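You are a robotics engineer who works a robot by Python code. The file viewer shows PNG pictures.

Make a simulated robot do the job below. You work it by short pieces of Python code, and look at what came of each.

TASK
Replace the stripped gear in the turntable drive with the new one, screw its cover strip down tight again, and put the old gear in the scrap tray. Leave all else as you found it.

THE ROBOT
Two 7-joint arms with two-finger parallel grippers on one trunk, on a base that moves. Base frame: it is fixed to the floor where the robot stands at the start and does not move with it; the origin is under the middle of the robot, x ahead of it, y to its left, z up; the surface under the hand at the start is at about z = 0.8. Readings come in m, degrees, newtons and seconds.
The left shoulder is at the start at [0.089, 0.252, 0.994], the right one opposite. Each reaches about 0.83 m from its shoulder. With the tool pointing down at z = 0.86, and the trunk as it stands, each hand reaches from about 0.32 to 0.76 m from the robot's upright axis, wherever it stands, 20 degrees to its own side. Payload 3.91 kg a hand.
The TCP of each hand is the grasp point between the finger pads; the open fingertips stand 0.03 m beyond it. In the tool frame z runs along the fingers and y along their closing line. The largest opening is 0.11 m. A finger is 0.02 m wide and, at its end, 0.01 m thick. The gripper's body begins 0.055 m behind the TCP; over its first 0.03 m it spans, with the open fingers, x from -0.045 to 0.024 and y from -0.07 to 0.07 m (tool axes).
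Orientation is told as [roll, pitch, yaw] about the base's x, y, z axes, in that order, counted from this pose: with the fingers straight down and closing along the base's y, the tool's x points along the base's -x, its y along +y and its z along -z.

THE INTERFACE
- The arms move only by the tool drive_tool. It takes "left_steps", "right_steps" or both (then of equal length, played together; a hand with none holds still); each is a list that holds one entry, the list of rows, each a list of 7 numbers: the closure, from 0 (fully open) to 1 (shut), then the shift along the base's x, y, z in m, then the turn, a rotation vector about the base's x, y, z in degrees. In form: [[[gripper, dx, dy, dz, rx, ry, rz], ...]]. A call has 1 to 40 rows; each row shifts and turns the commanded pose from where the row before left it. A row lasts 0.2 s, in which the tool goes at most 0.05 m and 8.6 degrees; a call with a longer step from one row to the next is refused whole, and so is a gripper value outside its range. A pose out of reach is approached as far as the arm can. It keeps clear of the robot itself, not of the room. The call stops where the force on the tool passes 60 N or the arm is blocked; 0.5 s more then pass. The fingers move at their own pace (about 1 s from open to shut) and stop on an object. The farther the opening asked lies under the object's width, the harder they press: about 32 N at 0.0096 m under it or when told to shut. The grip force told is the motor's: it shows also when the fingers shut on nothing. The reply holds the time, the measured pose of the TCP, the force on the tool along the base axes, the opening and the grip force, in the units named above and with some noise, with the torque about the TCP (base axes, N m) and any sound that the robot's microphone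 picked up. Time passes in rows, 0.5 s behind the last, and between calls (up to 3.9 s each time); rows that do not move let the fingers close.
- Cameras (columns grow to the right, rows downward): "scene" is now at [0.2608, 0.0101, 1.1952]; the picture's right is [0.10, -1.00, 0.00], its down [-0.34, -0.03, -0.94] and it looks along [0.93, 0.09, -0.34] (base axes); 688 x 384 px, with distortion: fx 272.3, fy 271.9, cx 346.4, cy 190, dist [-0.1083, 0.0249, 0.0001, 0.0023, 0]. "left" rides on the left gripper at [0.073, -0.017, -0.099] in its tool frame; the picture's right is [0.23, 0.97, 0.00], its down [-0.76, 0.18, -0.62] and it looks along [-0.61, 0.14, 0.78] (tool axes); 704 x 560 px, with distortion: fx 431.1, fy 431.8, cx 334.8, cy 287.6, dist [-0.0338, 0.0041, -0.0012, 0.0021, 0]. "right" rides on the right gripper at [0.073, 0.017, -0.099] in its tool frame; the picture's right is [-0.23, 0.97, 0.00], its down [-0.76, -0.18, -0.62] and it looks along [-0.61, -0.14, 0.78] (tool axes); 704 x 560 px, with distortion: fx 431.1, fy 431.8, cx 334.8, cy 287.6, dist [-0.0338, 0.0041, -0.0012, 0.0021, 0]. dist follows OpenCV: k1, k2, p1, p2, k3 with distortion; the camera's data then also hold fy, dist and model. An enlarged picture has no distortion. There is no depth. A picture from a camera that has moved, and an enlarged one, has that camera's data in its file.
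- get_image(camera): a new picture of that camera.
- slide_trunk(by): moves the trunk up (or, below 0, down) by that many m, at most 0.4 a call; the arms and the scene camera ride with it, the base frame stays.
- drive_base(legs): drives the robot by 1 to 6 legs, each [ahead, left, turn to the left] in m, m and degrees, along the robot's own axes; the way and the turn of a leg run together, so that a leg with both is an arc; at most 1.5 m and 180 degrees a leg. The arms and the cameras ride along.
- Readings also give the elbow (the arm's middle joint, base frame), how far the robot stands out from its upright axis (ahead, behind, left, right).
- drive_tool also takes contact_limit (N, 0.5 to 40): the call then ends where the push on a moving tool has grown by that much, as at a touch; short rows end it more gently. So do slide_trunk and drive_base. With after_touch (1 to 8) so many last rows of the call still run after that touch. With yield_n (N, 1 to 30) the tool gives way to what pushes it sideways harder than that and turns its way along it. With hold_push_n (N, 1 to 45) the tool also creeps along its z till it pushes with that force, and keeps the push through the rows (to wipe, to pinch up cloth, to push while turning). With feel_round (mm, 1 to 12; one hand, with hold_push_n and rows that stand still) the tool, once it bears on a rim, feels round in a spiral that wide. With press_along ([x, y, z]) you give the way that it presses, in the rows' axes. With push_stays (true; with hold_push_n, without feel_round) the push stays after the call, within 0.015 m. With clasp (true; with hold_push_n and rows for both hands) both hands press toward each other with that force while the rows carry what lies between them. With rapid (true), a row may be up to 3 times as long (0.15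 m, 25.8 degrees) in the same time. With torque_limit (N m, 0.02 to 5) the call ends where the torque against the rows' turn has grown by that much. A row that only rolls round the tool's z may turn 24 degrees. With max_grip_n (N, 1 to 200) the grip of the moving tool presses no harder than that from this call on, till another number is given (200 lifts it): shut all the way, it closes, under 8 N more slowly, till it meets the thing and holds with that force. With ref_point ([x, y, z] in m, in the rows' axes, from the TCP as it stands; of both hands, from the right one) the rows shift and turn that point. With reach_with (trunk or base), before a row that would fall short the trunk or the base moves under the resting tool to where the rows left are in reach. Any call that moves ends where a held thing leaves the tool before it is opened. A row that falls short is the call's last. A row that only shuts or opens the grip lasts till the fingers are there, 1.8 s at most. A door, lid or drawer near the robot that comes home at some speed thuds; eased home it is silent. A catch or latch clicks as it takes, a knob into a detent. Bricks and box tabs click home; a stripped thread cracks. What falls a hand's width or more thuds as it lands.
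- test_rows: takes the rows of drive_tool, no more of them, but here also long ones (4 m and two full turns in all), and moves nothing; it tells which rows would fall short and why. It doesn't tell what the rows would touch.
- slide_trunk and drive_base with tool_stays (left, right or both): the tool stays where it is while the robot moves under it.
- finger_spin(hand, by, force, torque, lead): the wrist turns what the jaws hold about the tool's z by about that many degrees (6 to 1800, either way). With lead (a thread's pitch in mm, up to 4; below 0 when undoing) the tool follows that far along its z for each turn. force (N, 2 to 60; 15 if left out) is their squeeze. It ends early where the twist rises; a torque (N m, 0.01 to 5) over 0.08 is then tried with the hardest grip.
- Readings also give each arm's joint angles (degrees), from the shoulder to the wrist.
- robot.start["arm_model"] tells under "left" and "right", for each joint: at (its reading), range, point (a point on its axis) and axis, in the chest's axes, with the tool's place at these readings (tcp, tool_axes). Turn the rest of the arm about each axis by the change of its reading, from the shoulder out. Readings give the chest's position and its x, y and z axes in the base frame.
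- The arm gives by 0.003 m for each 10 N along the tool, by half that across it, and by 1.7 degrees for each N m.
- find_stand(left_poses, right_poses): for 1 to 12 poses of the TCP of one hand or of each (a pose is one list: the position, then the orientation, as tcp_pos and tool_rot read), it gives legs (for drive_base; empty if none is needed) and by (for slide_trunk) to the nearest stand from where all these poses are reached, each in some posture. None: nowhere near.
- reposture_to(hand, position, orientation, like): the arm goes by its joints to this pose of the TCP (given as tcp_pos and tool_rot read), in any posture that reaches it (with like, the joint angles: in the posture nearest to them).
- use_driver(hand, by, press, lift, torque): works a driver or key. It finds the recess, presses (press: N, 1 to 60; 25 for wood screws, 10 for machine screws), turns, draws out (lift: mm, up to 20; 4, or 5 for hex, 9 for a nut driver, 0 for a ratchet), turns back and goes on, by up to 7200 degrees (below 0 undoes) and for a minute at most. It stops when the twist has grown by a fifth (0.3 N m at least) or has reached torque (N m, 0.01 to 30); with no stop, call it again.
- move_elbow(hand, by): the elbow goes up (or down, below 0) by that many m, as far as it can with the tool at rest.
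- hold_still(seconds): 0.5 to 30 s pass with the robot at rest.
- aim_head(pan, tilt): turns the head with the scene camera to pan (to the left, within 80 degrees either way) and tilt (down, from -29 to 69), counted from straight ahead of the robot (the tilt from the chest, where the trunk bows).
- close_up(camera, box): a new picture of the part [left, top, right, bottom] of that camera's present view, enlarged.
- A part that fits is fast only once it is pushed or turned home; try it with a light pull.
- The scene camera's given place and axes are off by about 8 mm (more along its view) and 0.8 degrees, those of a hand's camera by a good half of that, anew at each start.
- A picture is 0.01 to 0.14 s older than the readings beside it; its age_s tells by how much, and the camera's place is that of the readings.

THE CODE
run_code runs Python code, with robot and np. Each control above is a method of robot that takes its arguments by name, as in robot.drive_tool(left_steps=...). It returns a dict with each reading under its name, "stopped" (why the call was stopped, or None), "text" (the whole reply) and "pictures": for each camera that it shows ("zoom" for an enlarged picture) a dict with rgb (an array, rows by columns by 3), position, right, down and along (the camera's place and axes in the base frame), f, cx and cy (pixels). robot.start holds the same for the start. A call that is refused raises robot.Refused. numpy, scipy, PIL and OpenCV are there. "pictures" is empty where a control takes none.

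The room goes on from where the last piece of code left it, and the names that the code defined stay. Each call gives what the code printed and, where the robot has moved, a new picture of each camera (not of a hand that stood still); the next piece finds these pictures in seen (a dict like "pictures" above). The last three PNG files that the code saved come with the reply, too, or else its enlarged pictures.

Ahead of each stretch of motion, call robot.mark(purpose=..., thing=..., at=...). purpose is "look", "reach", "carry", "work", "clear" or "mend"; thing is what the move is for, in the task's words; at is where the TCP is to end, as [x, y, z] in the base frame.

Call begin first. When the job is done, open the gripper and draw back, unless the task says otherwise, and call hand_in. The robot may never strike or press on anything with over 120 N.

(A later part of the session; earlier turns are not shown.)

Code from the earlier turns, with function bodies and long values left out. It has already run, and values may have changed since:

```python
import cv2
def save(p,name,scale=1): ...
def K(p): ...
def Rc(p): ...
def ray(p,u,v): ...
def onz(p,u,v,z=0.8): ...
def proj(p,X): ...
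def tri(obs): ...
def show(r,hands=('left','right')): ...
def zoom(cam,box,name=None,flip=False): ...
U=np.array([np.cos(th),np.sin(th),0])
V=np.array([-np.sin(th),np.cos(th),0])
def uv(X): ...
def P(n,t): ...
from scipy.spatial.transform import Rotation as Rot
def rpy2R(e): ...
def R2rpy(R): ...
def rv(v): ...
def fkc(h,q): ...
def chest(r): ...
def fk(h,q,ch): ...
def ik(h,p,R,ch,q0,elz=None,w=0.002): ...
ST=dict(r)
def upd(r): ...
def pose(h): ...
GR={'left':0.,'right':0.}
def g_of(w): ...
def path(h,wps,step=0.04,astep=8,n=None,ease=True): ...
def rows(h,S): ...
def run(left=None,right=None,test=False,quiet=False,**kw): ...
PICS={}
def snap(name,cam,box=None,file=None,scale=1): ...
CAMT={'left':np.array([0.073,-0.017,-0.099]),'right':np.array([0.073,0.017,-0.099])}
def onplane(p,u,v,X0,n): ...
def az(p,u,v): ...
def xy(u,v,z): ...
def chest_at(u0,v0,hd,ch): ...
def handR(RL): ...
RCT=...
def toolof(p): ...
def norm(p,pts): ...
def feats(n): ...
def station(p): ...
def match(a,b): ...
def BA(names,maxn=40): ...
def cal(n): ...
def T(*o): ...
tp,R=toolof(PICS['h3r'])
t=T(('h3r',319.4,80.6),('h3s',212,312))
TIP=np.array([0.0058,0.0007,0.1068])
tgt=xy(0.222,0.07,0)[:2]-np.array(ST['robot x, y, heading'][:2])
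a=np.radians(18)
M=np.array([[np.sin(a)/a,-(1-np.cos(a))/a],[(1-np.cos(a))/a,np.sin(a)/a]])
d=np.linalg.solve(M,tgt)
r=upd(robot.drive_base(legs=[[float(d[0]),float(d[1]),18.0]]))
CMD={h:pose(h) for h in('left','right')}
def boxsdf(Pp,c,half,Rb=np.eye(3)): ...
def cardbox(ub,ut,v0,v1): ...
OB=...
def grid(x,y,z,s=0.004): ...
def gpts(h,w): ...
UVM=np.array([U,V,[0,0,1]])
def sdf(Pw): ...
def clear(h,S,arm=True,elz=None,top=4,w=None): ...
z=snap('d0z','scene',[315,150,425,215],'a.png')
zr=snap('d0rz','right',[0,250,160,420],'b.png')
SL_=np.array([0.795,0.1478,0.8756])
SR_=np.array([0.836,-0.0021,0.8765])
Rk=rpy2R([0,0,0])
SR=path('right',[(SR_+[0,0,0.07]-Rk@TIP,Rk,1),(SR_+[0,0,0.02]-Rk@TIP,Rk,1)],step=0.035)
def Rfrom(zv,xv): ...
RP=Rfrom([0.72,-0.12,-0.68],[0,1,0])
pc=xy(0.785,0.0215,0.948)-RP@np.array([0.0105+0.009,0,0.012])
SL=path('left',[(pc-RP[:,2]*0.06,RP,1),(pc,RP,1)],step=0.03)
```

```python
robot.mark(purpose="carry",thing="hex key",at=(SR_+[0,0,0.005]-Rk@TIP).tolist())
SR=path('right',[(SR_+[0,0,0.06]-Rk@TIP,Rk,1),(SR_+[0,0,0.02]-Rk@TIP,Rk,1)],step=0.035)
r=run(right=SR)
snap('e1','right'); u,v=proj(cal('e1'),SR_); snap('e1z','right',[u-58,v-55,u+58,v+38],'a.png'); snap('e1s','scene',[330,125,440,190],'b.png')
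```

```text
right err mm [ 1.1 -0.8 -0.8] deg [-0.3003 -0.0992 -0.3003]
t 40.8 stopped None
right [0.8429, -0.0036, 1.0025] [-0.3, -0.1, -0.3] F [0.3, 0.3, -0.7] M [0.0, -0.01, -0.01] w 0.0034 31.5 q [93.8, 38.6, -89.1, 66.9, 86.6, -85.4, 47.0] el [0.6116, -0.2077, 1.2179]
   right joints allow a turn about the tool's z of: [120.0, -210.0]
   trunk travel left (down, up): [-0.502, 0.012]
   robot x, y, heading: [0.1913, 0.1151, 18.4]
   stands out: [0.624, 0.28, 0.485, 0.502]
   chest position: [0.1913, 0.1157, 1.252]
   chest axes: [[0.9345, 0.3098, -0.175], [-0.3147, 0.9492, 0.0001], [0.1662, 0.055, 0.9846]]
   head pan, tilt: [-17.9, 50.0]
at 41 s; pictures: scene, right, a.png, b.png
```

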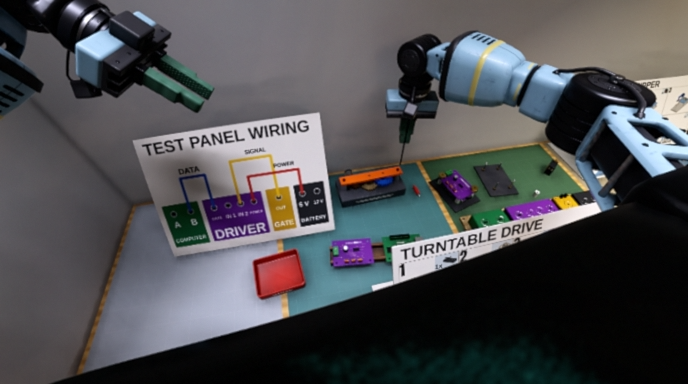

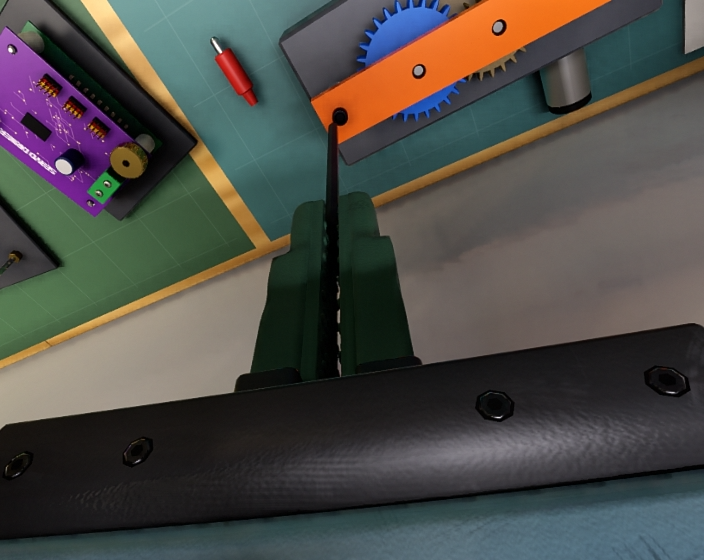

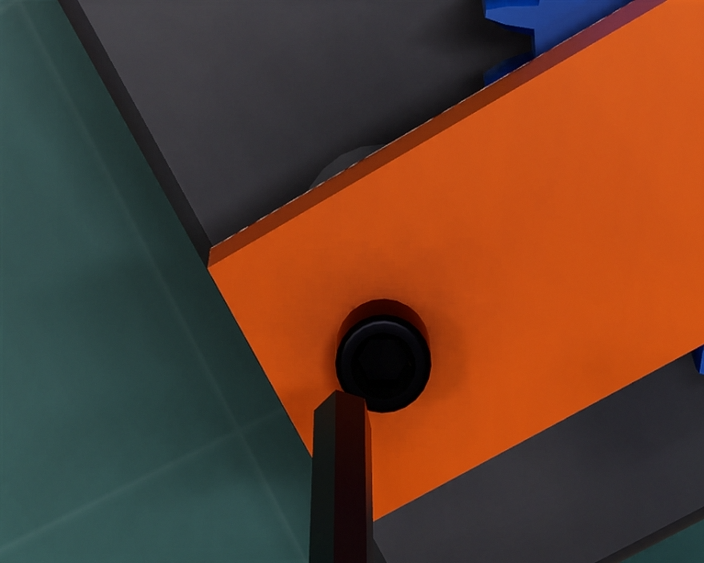

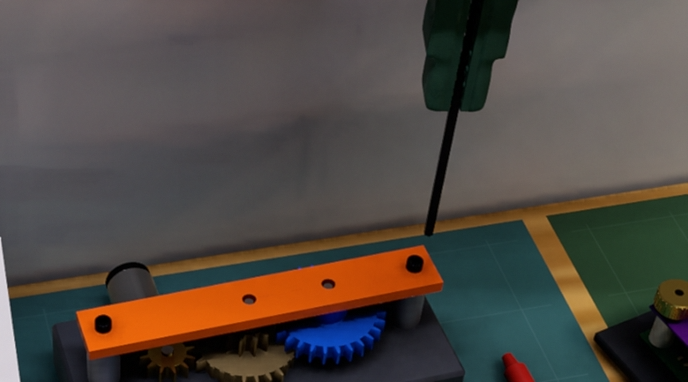

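```python
def crop(n,u,v,half,file=None,gam=0.45,gain=1,out=720,marks=None):
    p=PICS[n] if isinstance(n,str) else n; s=out/(2*half)
    M=np.array([[s,0,out/2-s*u],[0,s,out/2-s*v]]); im=cv2.warpAffine(p['rgb'].astype(np.float32),M,(out,out),flags=cv2.INTER_CUBIC)
    im=np.ascontiguousarray((np.clip(im*gain/255,0,1)**gam*255).astype(np.uint8))
    if marks is not None:
        for a,b in np.atleast_2d(marks): cv2.circle(im,(int(round(out/2+s*(a-u))),int(round(out/2+s*(b-v)))),2,(0,255,0),-1)
    if file: save(im,file)
    return im
def snapN(name,cam,box,n=6):
    ims=[snap(name,cam,box)['rgb'].astype(np.float32) for _ in range(n)]; PICS[name]['avg']=np.mean(ims,0); return PICS[name],np.std(ims,0).mean()
print(snapN('e1zz','right',[u-20,v-16,u+20,v+16],4)[1],PICS['e1zz']['f'])
crop('e1z',370,375,80,'a.png',gam=0.5,gain=4)
p=PICS['e1zz']; save((np.clip(p['avg']*5/255,0,1)**0.6*255).astype(np.uint8),'b.png')
crop('e1s',420,250,30,'c.png',gam=0.5,gain=2)
```

```text
4.060412 6360.2
at 41 s; pictures: a.png, b.png, c.png
```

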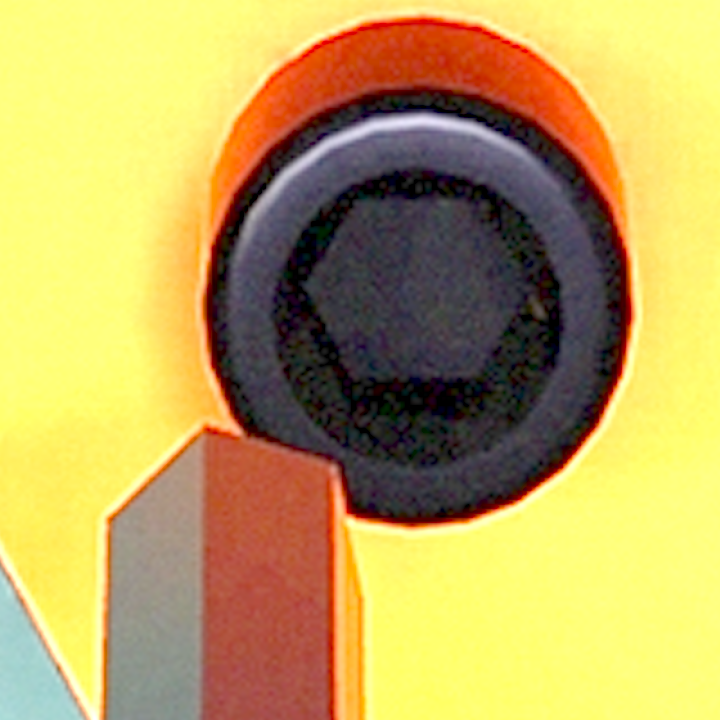

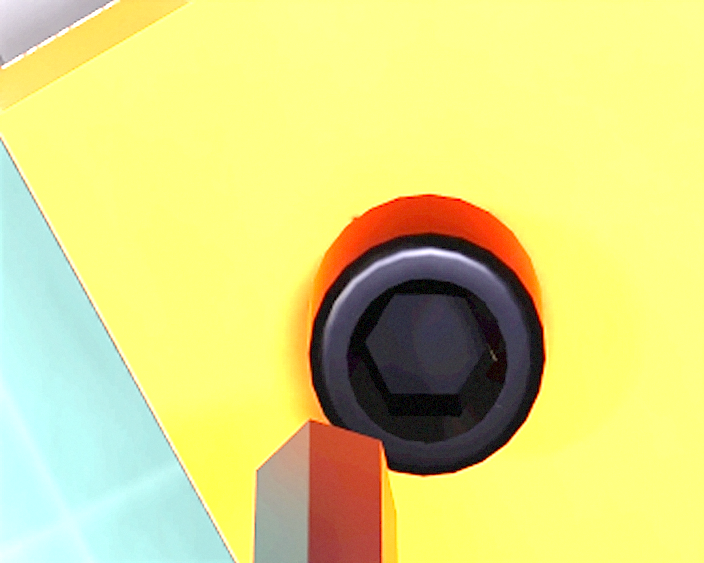

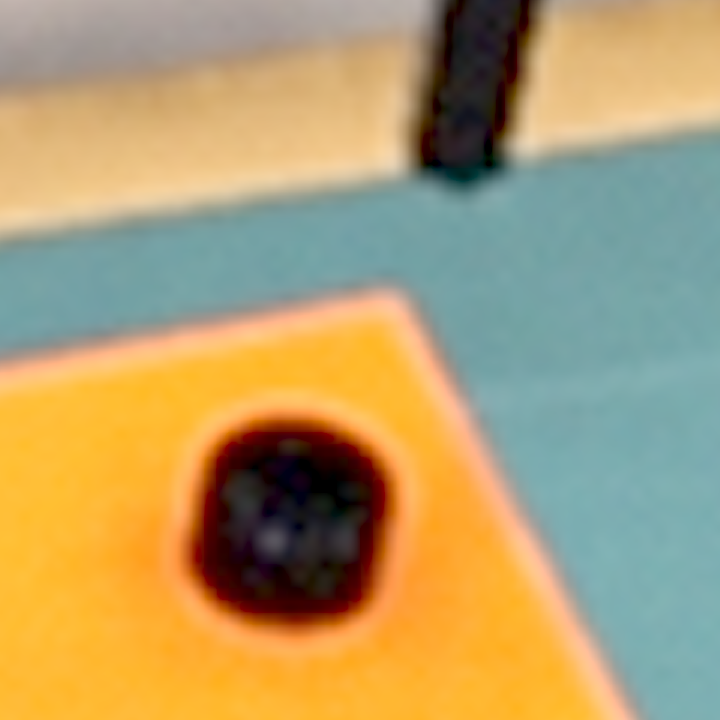

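```python
def hexang(n,pts,z):
    X=np.array([onz(cal(n),u,v,z) for u,v in pts]); d=np.diff(X,axis=0); a=np.arctan2(d[:,1],d[:,0])
    return np.degrees(np.angle(np.exp(6j*a).mean()))/6, np.linalg.norm(d,axis=1).mean()
sk=T(('e1zz',427,360.5),('e1s',414.5,261.9)); tk=T(('e1zz',326.5,491.5),('e1s',428.5,232.9)); print(sk,tk,sk[0]-tk[0])
tp,R=toolof(PICS['e1zz']); print(tp,CMD['right'][0],R2rpy(R),R.T@(tk[0]-tp))
print(hexang('e1zz',[(364,341),(394,293),(456,294),(490,344),(461,394),(393,393),(364,341)],sk[0][2]-0.003),hexang('e1zz',[(257,470),(311,420),(381,440),(396,513)],tk[0][2]))
print('head dia',np.linalg.norm(onz(cal('e1zz'),309,357,sk[0][2])-onz(cal('e1zz'),545,357,sk[0][2])))
```

```text
(array([ 0.8393, -0.0016,  0.8733]), [0.0009, 0.0009]) (array([ 0.8353, -0.0043,  0.897 ]), [0.0011, 0.0011]) [ 0.004   0.0027 -0.0237]
[ 0.8415 -0.004   1.0028] [ 0.8418 -0.0028  1.0033] [-0.1957  0.0263 -0.2573] [0.0061 0.     0.1059]
(np.float64(17.032922661593883), np.float64(0.002119634547882374)) (np.float64(-0.2397904806786018), np.float64(0.002310797913704074))
head dia 0.008243556385503299
at 41 s; pictures: none, as the robot has not moved
```

```python
def keypose(tip,yaw,lean=None):
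    R=rpy2R([0,0,yaw])
    if lean is not None: R=rv(lean)@R
    return (np.array(tip)-R@TIP,R,1.0)
def tipcmd(): return CMD['right'][0]+CMD['right'][1]@TIP
def bright(n,file,gain=5,gam=0.6):
    p=PICS[n]; save((np.clip(p.get('avg',p['rgb']).astype(float)*gain/255,0,1)**gam*255).astype(np.uint8),file)
t1=tipcmd()+[0.0035,0.0022,-0.018]
r=run(right=path('right',[keypose(t1,17.2)],n=4))
snapN('e2','right',[314,108,354,140],3); bright('e2','a.png')
u,v=proj(cal('d0s'),t1); snapN('e2s','scene',[u-18,v-10,u+18,v+10],3); bright('e2s','b.png',2)
```

```text
right err mm [-0.4476  0.9536 -1.4   ] deg [-0.1547  0.1615  0.0002]
t 41.9 stopped None
right [0.8448, 0.0021, 0.9839] [-0.1, 0.2, 17.2] F [0.7, -1.0, 0.4] M [-0.01, -0.01, -0.03] w 0.0034 32.0 q [92.8, 36.8, -90.6, 64.2, 86.9, -83.3, 28.8] el [0.6106, -0.1949, 1.2127]
   right joints allow a turn about the tool's z of: [140.0, -200.0]
   trunk travel left (down, up): [-0.502, 0.012]
   robot x, y, heading: [0.1912, 0.1152, 18.4]
   stands out: [0.63, 0.28, 0.485, 0.492]
   chest position: [0.1913, 0.1158, 1.2519]
   chest axes: [[0.9345, 0.3098, -0.1753], [-0.3147, 0.9492, -0.0001], [0.1663, 0.0552, 0.9845]]
   head pan, tilt: [-17.9, 50.0]
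at 42 s; pictures: scene, right, a.png, b.png
```

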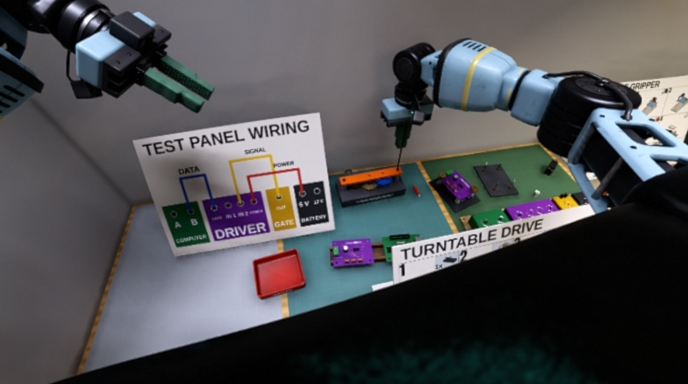

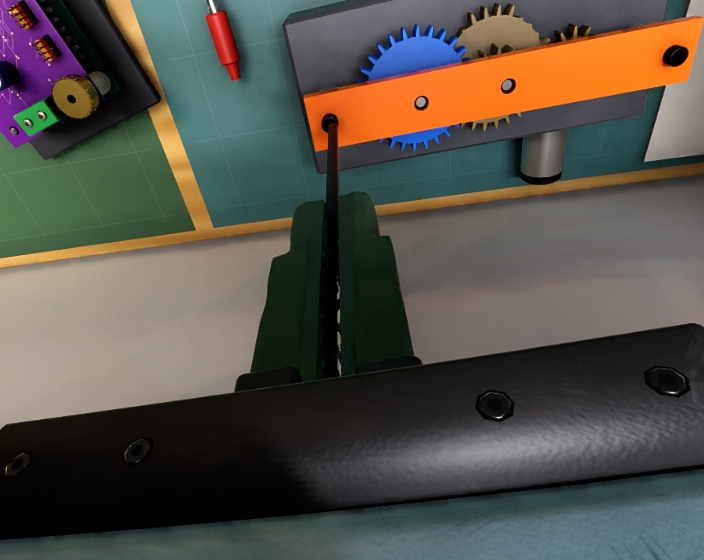

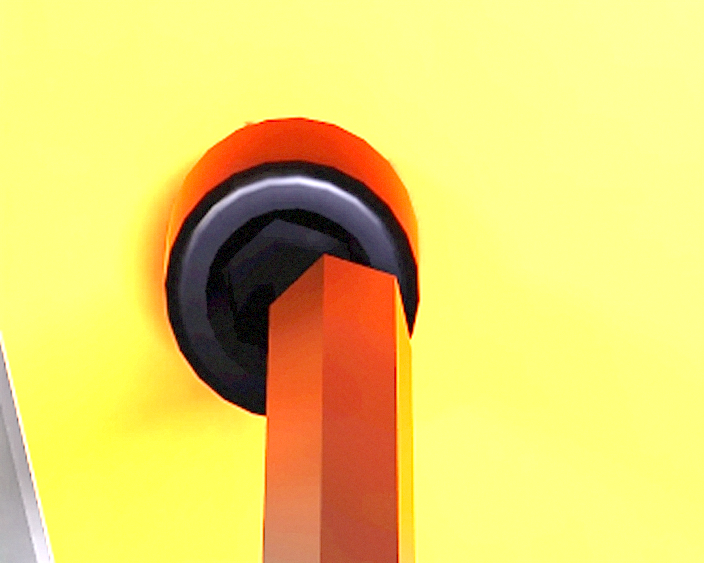

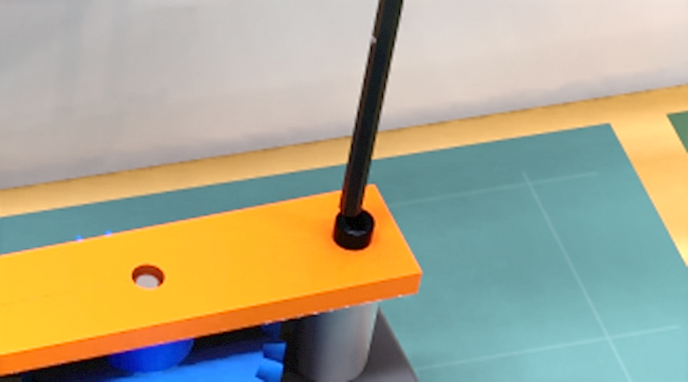

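```python
sk=T(('e2',292,293),('e2s',354,222)); tk=T(('e2',340.5,327),('e2s',350.5,208)); d=sk[0]-tk[0]; print(sk,tk,d)
snap('e2f','right'); snap('e2g','right',[280,0,704,200])
t2=tipcmd()+[d[0],d[1],0]
robot.mark(purpose="work",thing="right screw of the cover strip",at=keypose(t2+[0,0,d[2]-0.003],17.2)[0].tolist())
S=[keypose(t2+[0,0,-z],17.2) for z in np.arange(0.0005,-d[2]+0.006,0.0007)]
r=run(right=S,contact_limit=5); print('tip went',tipcmd()-t2)
snapN('e3','right',[314,108,354,140],3); bright('e3','a.png'); snapN('e3s','scene',[u-18,v-10,u+18,v+10],3); bright('e3s','b.png',2)
```

```text
(array([ 0.8385, -0.0017,  0.8747]), [0.0007, 0.0007]) (array([ 0.8379, -0.0002,  0.8794]), [0.0008, 0.0008]) [ 0.0006 -0.0015 -0.0047]
right err mm [0.0538 0.8435 2.6   ] deg [-0.25    0.1324 -0.1997]
t 45.2 stopped stopped in row 14 (right hand): the force on the tool changed by as much as was asked; the commanded pose now lies on the row's line, as far along as the tool got
right [0.8459, 0.0005, 0.9776] [-0.2, 0.2, 17.0] F [0.1, 0.6, 0.3] M [0.0, -0.01, 0.01] w 0.0034 32.2 q [92.1, 36.8, -90.5, 63.9, 86.6, -82.7, 28.7] el [0.6111, -0.195, 1.2107]
   right joints allow a turn about the tool's z of: [140.0, -200.0]
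   trunk travel left (down, up): [-0.502, 0.012]
   robot x, y, heading: [0.1912, 0.1151, 18.4]
   stands out: [0.629, 0.28, 0.485, 0.492]
   chest position: [0.1912, 0.1158, 1.2519]
   chest axes: [[0.9345, 0.3098, -0.1754], [-0.3147, 0.9492, 0.0], [0.1665, 0.0552, 0.9845]]
   head pan, tilt: [-17.9, 50.0]
   stopped in row 14 (right hand): the force on the tool changed by as much as was asked; the commanded pose now lies on the row's line, as far along as the tool got
tip went [-0.0002  0.0004 -0.0077]
at 45 s; pictures: scene, right, a.png, b.png
```

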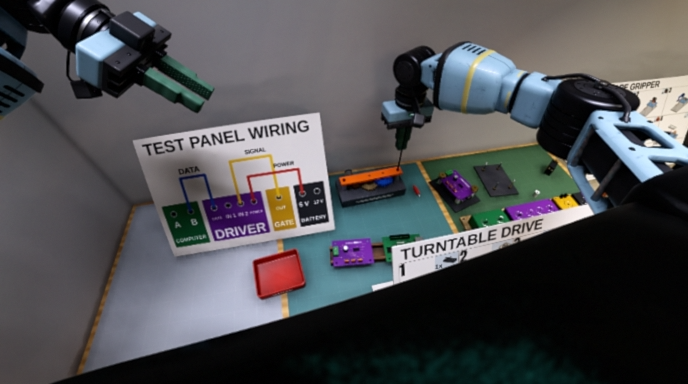

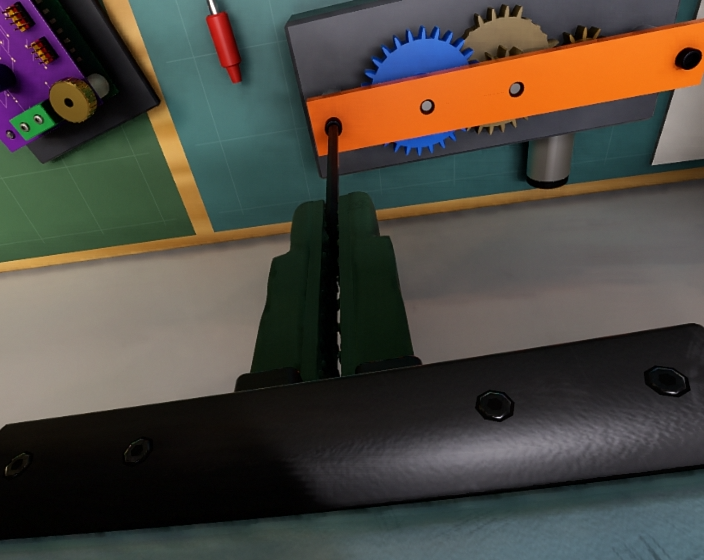

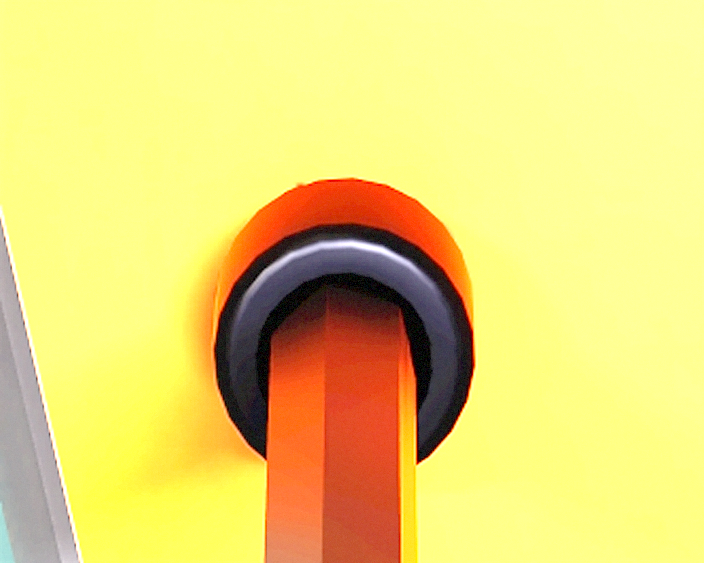

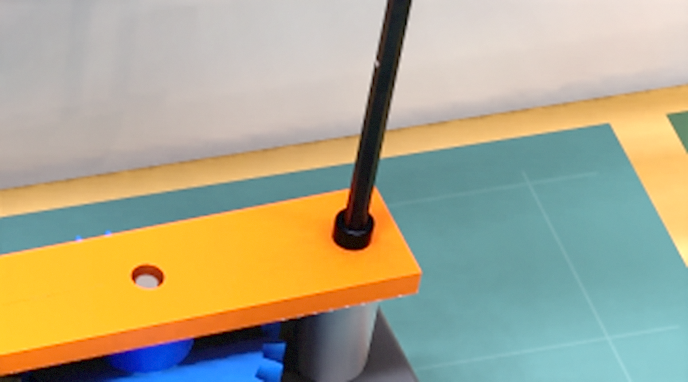

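```python
def nearest(h,S,start):
    pm,Rm=pose(h); best=None; prev=start
    for s in S:
        for f in np.linspace(0,1,11):
            p=prev[0]+(s[0]-prev[0])*f; R=rv(Rot.from_matrix(s[1]@prev[1].T).as_rotvec(degrees=True)*f)@prev[1]
            c=(np.linalg.norm(p-pm)/0.0008)**2+(np.degrees(Rot.from_matrix(R@Rm.T).magnitude())/0.4)**2
            if best is None or c<best[0]: best=(c,p,R,s[2])
        prev=s
    return best[1:]
def run(left=None,right=None,test=False,quiet=False,**kw):
    a={}
    if left and right:
        n=max(len(left),len(right)); left=left+[left[-1]]*(n-len(left)); right=right+[right[-1]]*(n-len(right))
    if left: a['left_steps']=[rows('left',left)]
    if right: a['right_steps']=[rows('right',right)]
    if test: print(robot.test_rows(**a)['text']); return
    r=upd(robot.drive_tool(**a,**kw))
    for h,S in(('left',left),('right',right)):
        if S:
            if r['stopped']: p,R,g=nearest(h,S,CMD[h])
            else: p,R,g=S[-1]
            CMD[h]=(p,R); GR[h]=g
            if not quiet: print(h,'t',r['clock'],r[h+'_tcp_pos'],r[h+'_tool_rot'],'err',((pose(h)[0]-p)*1000).round(1),'F',r[h+'_contact_force'],'M',r[h+'_moment'],'w',r[h+'_grip_width'],r[h+'_finger_force'],'q',r[h+'_joint angles'],'el(uv)',uv(r[h+'_elbow']).round(3))
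    for l in r['text'].split('\n'):
        if not l.startswith(('clock','left_','right_','at ','trunk travel','robot x','stands out','chest','head pan','left joints allow','right joints allow')): print('  >>',l)
    return r
CMD['right']=keypose(t2+[0,0,-0.0076],17.2)[:2]
t3=tipcmd()+[0,0,-0.001]
S=[keypose(t3,17.2+a) for a in(0,2,4,6,8,10)]+[keypose(t3,27.2)]*3
r=run(right=S,torque_limit=0.5); print(r['text'])
snapN('e4','right',[314,108,354,140],2); bright('e4','a.png')
```

```text
right t 47.1 [0.8443, 0.0008, 0.9783] [0.1, -0.1, 27.2] err [-1.3  0.2  1.6] F [0.2, 0.6, -0.6] M [-0.03, -0.03, -0.01] w 0.0034 31.8 q [91.9, 37.1, -90.0, 64.6, 86.2, -82.5, 19.0] el(uv) [ 0.556 -0.323  1.208]
clock: 47.1
left_tcp_pos: [0.6237, 0.3545, 1.2436]
left_tool_rot: [-0.1, -50.3, -93.8]
left_contact_force: [-1.1, 0.1, 0.4]
left_mean force: [0.36, 0.19, 0.21]
left_moment: [-0.01, -0.03, 0.0]
left_grip_width: 0.0223
left_finger_force: 0.0
left_joint angles: [99.2, 32.3, -67.5, 78.2, 129.8, -87.8, -59.4]
left_elbow: [0.3633, 0.6017, 1.2571]
right_tcp_pos: [0.8443, 0.0008, 0.9783]
right_tool_rot: [0.1, -0.1, 27.2]
right_contact_force: [0.2, 0.6, -0.6]
right_mean force: [0.55, 0.43, 1.27]
right_moment: [-0.03, -0.03, -0.01]
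right_grip_width: 0.0034
right_finger_force: 31.8
right_joint angles: [91.9, 37.1, -90.0, 64.6, 86.2, -82.5, 19.0]
right_elbow: [0.6116, -0.197, 1.2077]
right joints allow a turn about the tool's z of: [150.0, -190.0]
trunk travel left (down, up): [-0.502, 0.012]
robot x, y, heading: [0.1912, 0.1152, 18.4]
stands out: [0.628, 0.28, 0.485, 0.494]
chest position: [0.1913, 0.1158, 1.2519]
chest axes: [[0.9345, 0.3098, -0.1754], [-0.3147, 0.9492, 0.0], [0.1664, 0.0552, 0.9845]]
head pan, tilt: [-17.9, 50.0]
at 47 s; pictures: scene, right, a.png
```

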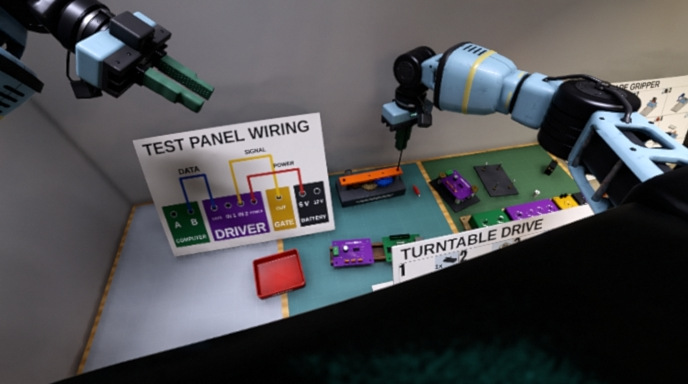

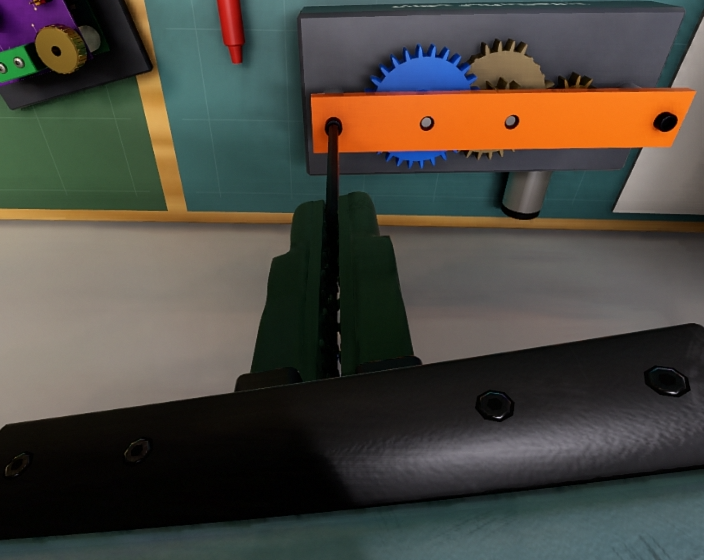

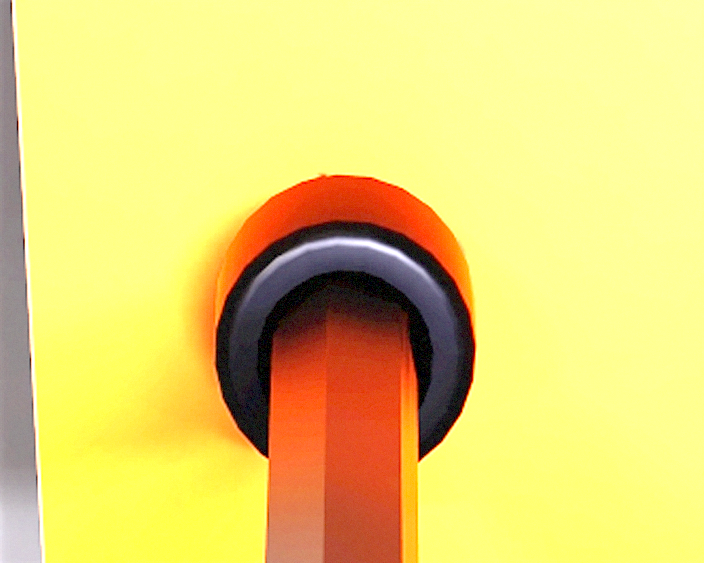

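```python
def run_(*a,**k):
    r=run(*a,**k)
    for h in('left','right'):
        if k.get(h) and h+'_mean force' in r: print('  mean F',r[h+'_mean force'])
    return r
t3=t3+[0,0,-0.0007]
S=[keypose(t3,27.2+a) for a in(2,4,6,8,10)]+[keypose(t3,37.2)]*2
r=run_(right=S,torque_limit=0.5)
snapN('e5','right',[314,108,354,140],2); bright('e5','a.png')
```

```text
right t 48.6 [0.8437, 0.0028, 0.978] [0.0, -0.1, 36.8] err [-1.4  1.2  2. ] F [0.3, -0.3, 2.9] M [0.04, 0.0, -0.05] w 0.0034 32.6 q [91.7, 37.0, -89.7, 64.6, 86.0, -82.7, 9.3] el(uv) [ 0.557 -0.323  1.206]
  mean F [-0.11, 0.69, 2.91]
at 49 s; pictures: scene, right, a.png
```

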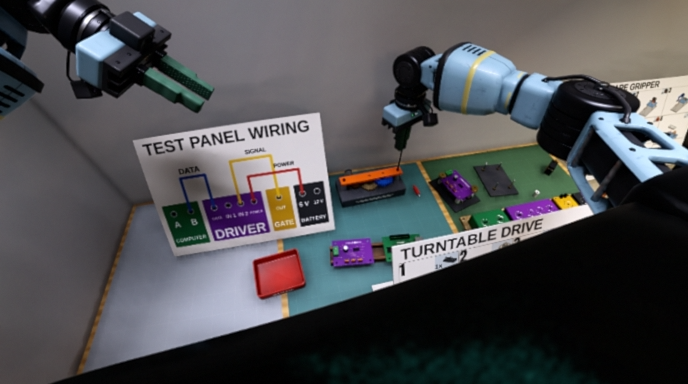

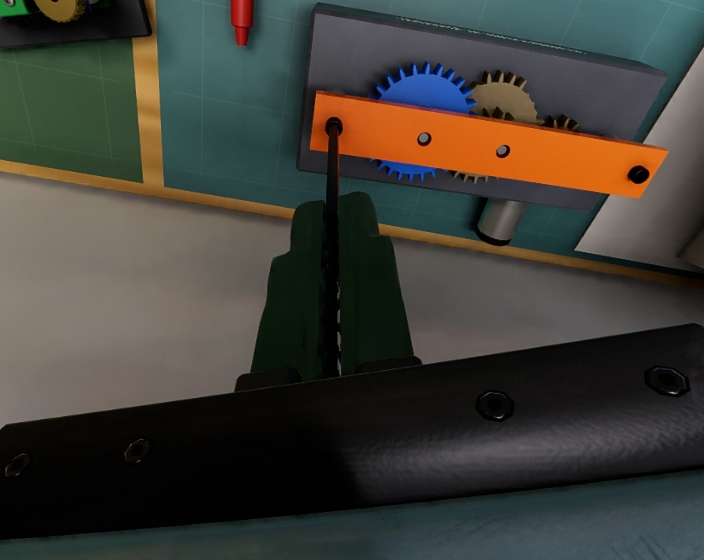

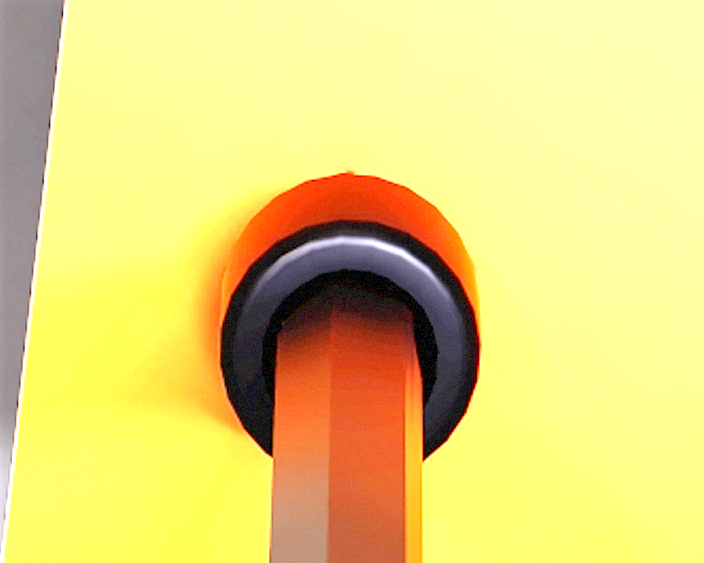

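```python
S=[keypose(t3,37.2+a) for a in np.arange(2.5,20.1,2.5)]
r=run_(right=S,torque_limit=0.2)
snapN('e6','right',[314,108,354,140],2); bright('e6','a.png')
def polyphase(n,c,rad=128,z=0.8745):
    p=PICS[n]; im=p['avg'][:,:,0].astype(np.float32); pts=[]
    for a in np.radians(np.arange(0,360,0.5)):
        rr=np.arange(rad-14,rad+14,0.25); xs=c[0]+rr*np.cos(a); ys=c[1]+rr*np.sin(a)
        v=cv2.remap(im,xs[None].astype(np.float32),ys[None].astype(np.float32),cv2.INTER_LINEAR)[0]; g=np.gradient(v)
        i=g.argmax()
        if v[:8].mean()<25 and g[i]>4 and 6<i<len(rr)-6:
            w=np.maximum(g[i-5:i+6],0); r_=(rr[i-5:i+6]*w).sum()/w.sum(); pts.append(onz(cal(n),c[0]+r_*np.cos(a),c[1]+r_*np.sin(a),z)[:2])
    pts=np.array(pts); c0=onz(cal(n),*c,z)[:2]; d=pts-c0; a=np.arctan2(d[:,1],d[:,0]); rr=np.linalg.norm(d,axis=1); o={}
    for N in(20,24,32):
        A=np.c_[np.ones_like(a),np.cos(a),np.sin(a),np.cos(2*a),np.sin(2*a),np.cos(N*a),np.sin(N*a)]; k=np.linalg.lstsq(A,rr,rcond=None)[0]; o[N]=(round(np.hypot(*k[-2:])*1e6,1),round(np.degrees(np.arctan2(k[-1],k[-2]))/N,1))
    return len(pts),o
for n,c,rad in[('e1zz',(427,356),119),('e2',(292,290),127),('e3',(344,354),130),('e4',(345,352),130),('e5',(350,350),130),('e6',(350,350),130)]: print(n,polyphase(n,c,rad))
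```

```text
right t 50.5 [0.842, 0.004, 0.978] [0.2, 0.0, 56.9] err [-1.8  0.9  2. ] F [-0.8, 0.8, 5.1] M [-0.04, 0.01, -0.01] w 0.0034 31.5 q [91.3, 36.9, -89.1, 64.8, 85.6, -83.1, -10.5] el(uv) [ 0.552 -0.325  1.207]
e1zz (447, {20: (np.float64(5.9), np.float64(8.3)), 24: (np.float64(20.9), np.float64(1.0)), 32: (np.float64(8.7), np.float64(3.9))})
e2 (340, {20: (np.float64(2.1), np.float64(5.6)), 24: (np.float64(15.0), np.float64(1.3)), 32: (np.float64(1.6), np.float64(4.1))})
e3 (374, {20: (np.float64(0.2), np.float64(5.7)), 24: (np.float64(12.2), np.float64(0.7)), 32: (np.float64(0.9), np.float64(3.2))})
e4 (364, {20: (np.float64(0.8), np.float64(2.6)), 24: (np.float64(12.6), np.float64(2.8)), 32: (np.float64(0.3), np.float64(0.8))})
e5 (375, {20: (np.float64(0.9), np.float64(-1.6)), 24: (np.float64(10.2), np.float64(-1.8)), 32: (np.float64(1.2), np.float64(5.0))})
e6 (341, {20: (np.float64(0.5), np.float64(-1.8)), 24: (np.float64(10.6), np.float64(3.2)), 32: (np.float64(1.6), np.float64(1.5))})
at 50 s; pictures: scene, right, a.png
```

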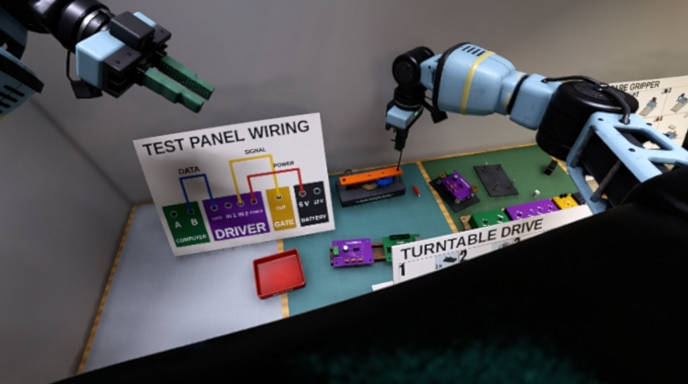

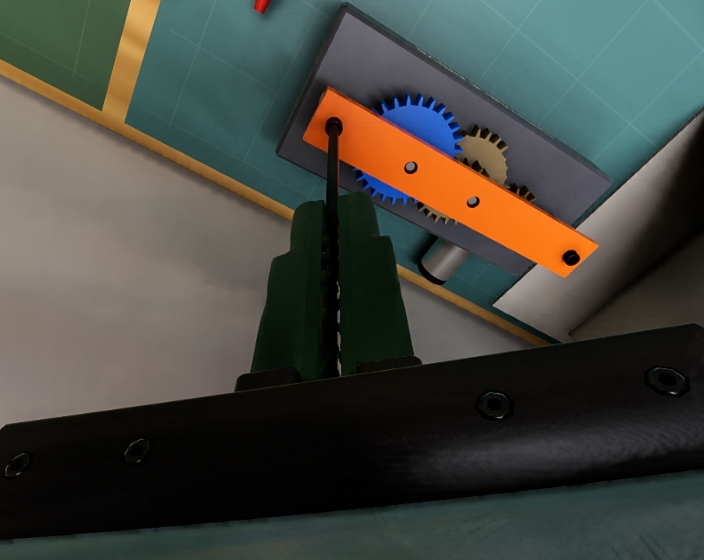

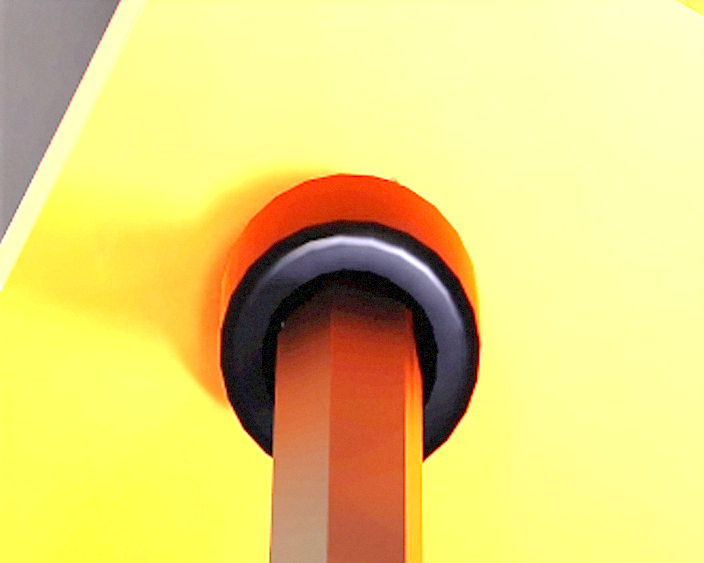

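```python
PITCH=0.0008
Y0,Y1=-93.8,154.2
print(clear('right',[keypose(t3,y) for y in np.linspace(Y0,Y1,25)],arm=False))
def turn(tip,ya,yb,step=24,ease=True,pitch=PITCH):
    n=int(np.ceil(abs(yb-ya)/step)); 
    w=np.ones(n+1); w[0]=w[-1]=0.5; f=np.cumsum(w)/w.sum()
    return [keypose(np.array(tip)+[0,0,pitch*(yb-ya)*k/360],ya+(yb-ya)*k) for k in f]
tR=t3+[0,0,0.0006]
S=turn(tR,57.2,Y1,step=16); tR=tR+[0,0,PITCH*97/360]
S+=[keypose(tR+[0,0,0.002],Y1-3),keypose(tR+[0,0,0.006],Y1-6),keypose(tR+[0,0,0.008],Y1-8)]+turn(tR+[0,0,0.008],Y1-8,Y0,pitch=0)
run(right=S,test=True)
r=run_(right=S,rapid=True); turnedR=129
snapN('e7','right',[314,108,354,140],2); bright('e7','a.png'); snapN('e7s','scene',[u-18,v-10,u+18,v+10],3); bright('e7s','b.png',2); snap('e7f','right')
```

```text
([(('cam', 'wall'), (0.0124, 24)), (('rail', 'wall'), (0.0148, 17)), (('wrist', 'wall'), (0.0356, 11)), (('motor', 'wall'), (0.0368, 12))], None)
every row is in reach
right t 55.3 [0.8386, -0.0078, 0.9859] [-0.1, -0.1, -93.9] err [-0.4 -0.7  1.1] F [0.8, 0.5, -0.5] M [0.0, 0.0, 0.01] w 0.0034 31.7 q [92.0, 39.4, -88.6, 67.9, 85.5, -84.2, 140.8] el(uv) [ 0.551 -0.336  1.212]
at 55 s; pictures: scene, right, a.png, b.png
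```

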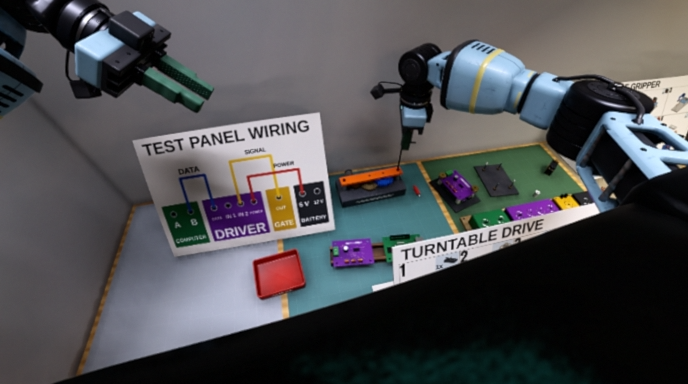

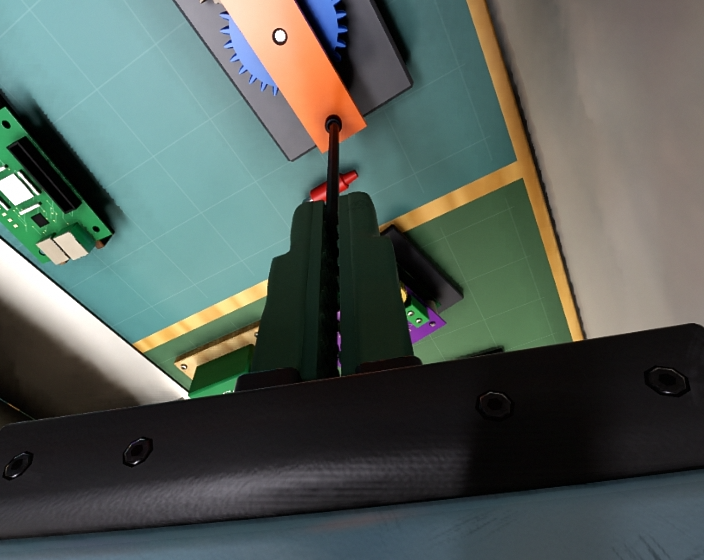

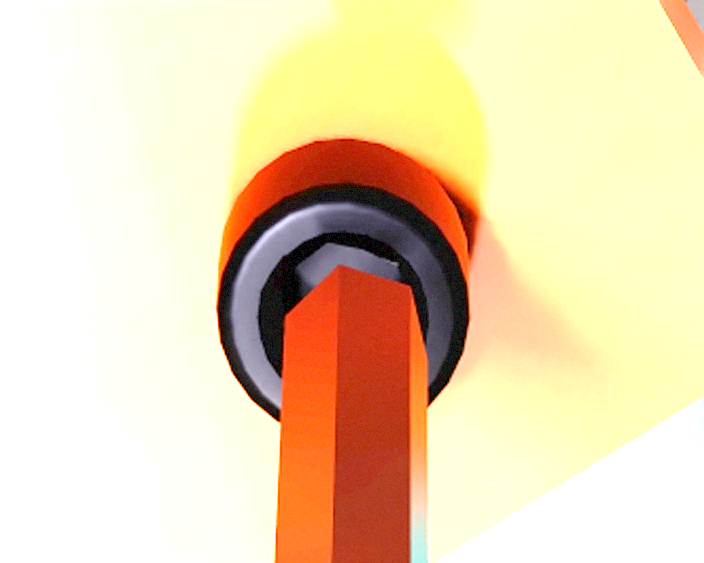

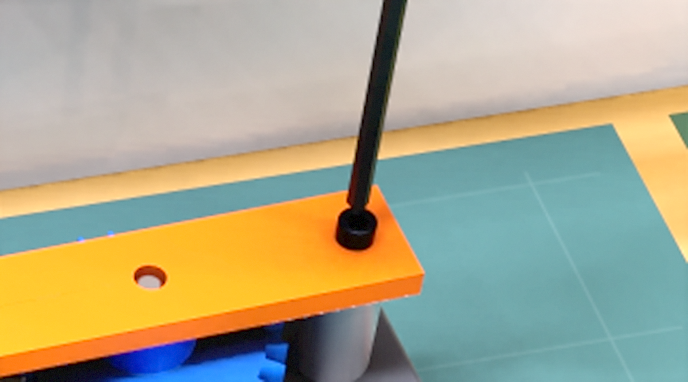

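```python
sk=T(('e7',343.5,316),('e7s',356.5,222)); tk=T(('e7',356,336),('e7s',357,203.5)); d=sk[0]-tk[0]; print(sk,tk,d)
tp,R=toolof(PICS['e7']); print(R.T@d)
def tip_tool(n,u,v,z=0.1068):
    tp,R=toolof(PICS[n]); return R.T@(onplane(cal(n),u,v,tp+R[:,2]*z,R[:,2])-tp)
print(tip_tool('e2',340.5,327),tip_tool('e7',356,336),tip_tool('e1zz',326.5,491.5))
for h in(0.003,0.004,0.005): print(tip_tool('e7',343.5,316,0.1068+h))
```

```text
(array([ 0.8393, -0.0034,  0.8741]), [0.0009, 0.0009]) (array([ 0.84  , -0.0028,  0.8787]), [0.0008, 0.0008]) [-0.0007 -0.0006 -0.0046]
[-0.0006 -0.0006  0.0046]
[0.0055 0.001  0.1068] [0.0052 0.0014 0.1068] [0.0055 0.001  0.1068]
[0.0049 0.0009 0.1098]
[0.0046 0.0008 0.1108]
[0.0043 0.0008 0.1118]
at 55 s; pictures: none, as the robot has not moved
```

```python
TIP=np.array([0.0051,0.0012,0.1068]); c=tipcmd(); tR[:2]=c[:2]+d[:2]; print(tR,t3)
def stroke_out(t,Ya,Yb,back=True,lift=0.008):
    S=[keypose(t+[0,0,0.0045],Ya),keypose(t+[0,0,0.002],Ya),keypose(t,Ya)]+turn(t,Ya,Yb)
    t=t+[0,0,PITCH*(Yb-Ya-8)/360]
    S+=[keypose(t+[0,0,0.001],Yb-2),keypose(t+[0,0,0.005],Yb-6),keypose(t+[0,0,lift],Yb-8)]
    if back: S+=turn(t+[0,0,lift],Yb-8,Ya,pitch=0)
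    return S,t
def look(n,us=None):
    uu,vv=us if us is not None else (u,v)
    snapN(n,'right',[314,108,354,140],2); snapN(n+'s','scene',[uu-18,vv-10,uu+18,vv+10],2)
    a=(np.clip(PICS[n]['avg']*4/255,0,1)**.6*255).astype(np.uint8); b=(np.clip(PICS[n+'s']['avg']*1.5/255,0,1)**.6*255).astype(np.uint8)
    b=cv2.resize(b[90:320,240:470],(563,563),interpolation=cv2.INTER_CUBIC); return np.hstack([a[:,80:620],b])
S,tR=stroke_out(tR,Y0,Y1); r=run_(right=S,rapid=True); turnedR+=240
save(look('e8'),'a.png')
```

```text
[ 0.8399 -0.0027  0.87  ] [ 0.8401 -0.0014  0.8692]
right t 61.7 [0.8384, -0.0064, 0.9876] [-0.1, -0.1, -93.9] err [0.  1.4 2.3] F [-0.1, 0.2, 0.6] M [0.02, 0.0, 0.0] w 0.0034 32.2 q [92.2, 39.3, -89.2, 68.0, 85.9, -84.0, 141.0] el(uv) [ 0.551 -0.336  1.213]
at 62 s; pictures: scene, a.png
```

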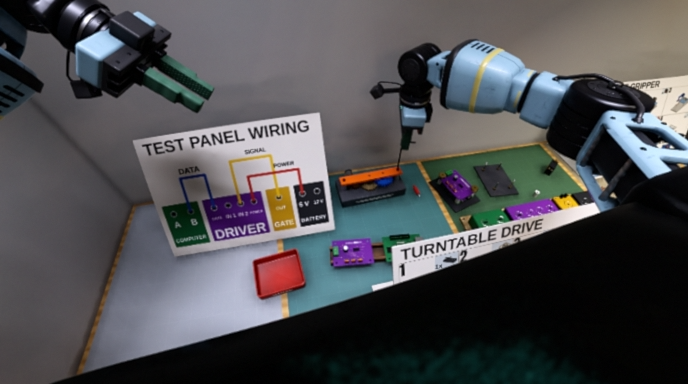

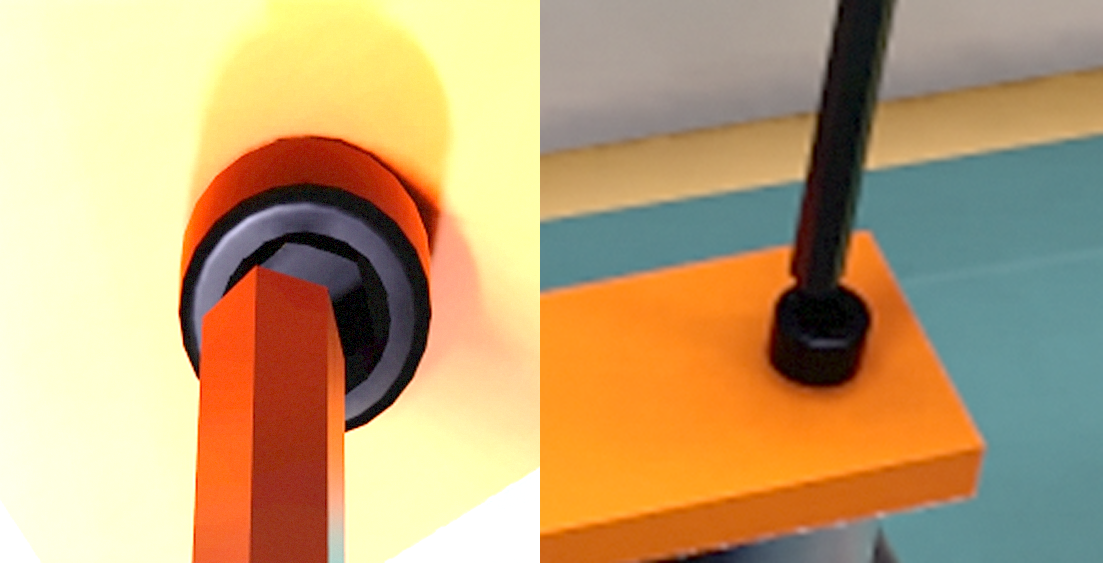

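```python
from scipy.optimize import minimize
from scipy.ndimage import map_coordinates, gaussian_filter
def findhead(n,r0=127,asp=1.035):
    im=gaussian_filter(np.log(PICS[n]['avg'][:,:,0]+8),1.5); A=np.radians(np.r_[np.arange(140,400,4)])
    def sc(c,d=4):
        f=lambda r: map_coordinates(im,[c[1]+asp*r*np.sin(A),c[0]+r*np.cos(A)],order=1,mode='nearest')
        return -(np.minimum(f(c[2]+d)-f(c[2]-d),1.2)).mean()
    best=min(((sc((x,y,r0),8),x,y) for x in range(220,490,6) for y in range(190,470,6)))
    s=minimize(lambda c:sc(c,5),[best[1],best[2],r0],method='Nelder-Mead',options=dict(initial_simplex=np.array([best[1],best[2],r0])+np.r_[np.zeros((1,3)),np.eye(3)*3]))
    s=minimize(lambda c:sc(c,1.5),s.x,method='Nelder-Mead',options=dict(initial_simplex=s.x+np.r_[np.zeros((1,3)),np.eye(3)*1.5])); return s.x,s.fun
def findkey(n):
    im=np.log(PICS[n]['avg']+8); row=im[540:556].mean(0); g=np.linalg.norm(np.gradient(gaussian_filter(row,(1,0)),axis=0),axis=1)
    b=max(((g[a]+g[a+w],a,w) for a in range(200,380) for w in range(146,156))); return b[1]+b[2]/2
save(look('e8b'),'a.png')
for n in('e2','e3','e4','e5','e6','e7','e8','e8b'): print(n,findhead(n),findkey(n),PICS[n]['position'])
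```

```text
e2 (array([291.326 , 290.356 , 125.9974]), np.float64(-0.9363533854484558)) 338.5 [ 0.7705 -0.0033  1.0826]
e3 (array([343.6619, 355.869 , 128.7419]), np.float64(-1.0072176456451416)) 340.5 [ 0.7694 -0.0041  1.0767]
e4 (array([344.5317, 353.3362, 128.8783]), np.float64(-0.9982608556747437)) 341.5 [ 0.7719 -0.0156  1.0764]
e5 (array([349.3691, 352.5846, 128.8818]), np.float64(-0.9995822906494141)) 345.5 [ 0.7747 -0.0293  1.0763]
e6 (array([349.2493, 352.9023, 129.0195]), np.float64(-0.9934441447257996)) 345.5 [ 0.7874 -0.0496  1.0763]
e7 (array([342.915 , 312.3265, 125.2869]), np.float64(-0.965593159198761)) 351.5 [0.8601 0.0635 1.0838]
e8 (array([384.8336, 312.2299, 124.9258]), np.float64(-0.9156855344772339)) 349.0 [0.8604 0.0657 1.0854]
e8b (array([384.8574, 312.3316, 124.9353]), np.float64(-0.9238169193267822)) 349.0 [0.8604 0.0657 1.0854]
at 62 s; pictures: a.png
```

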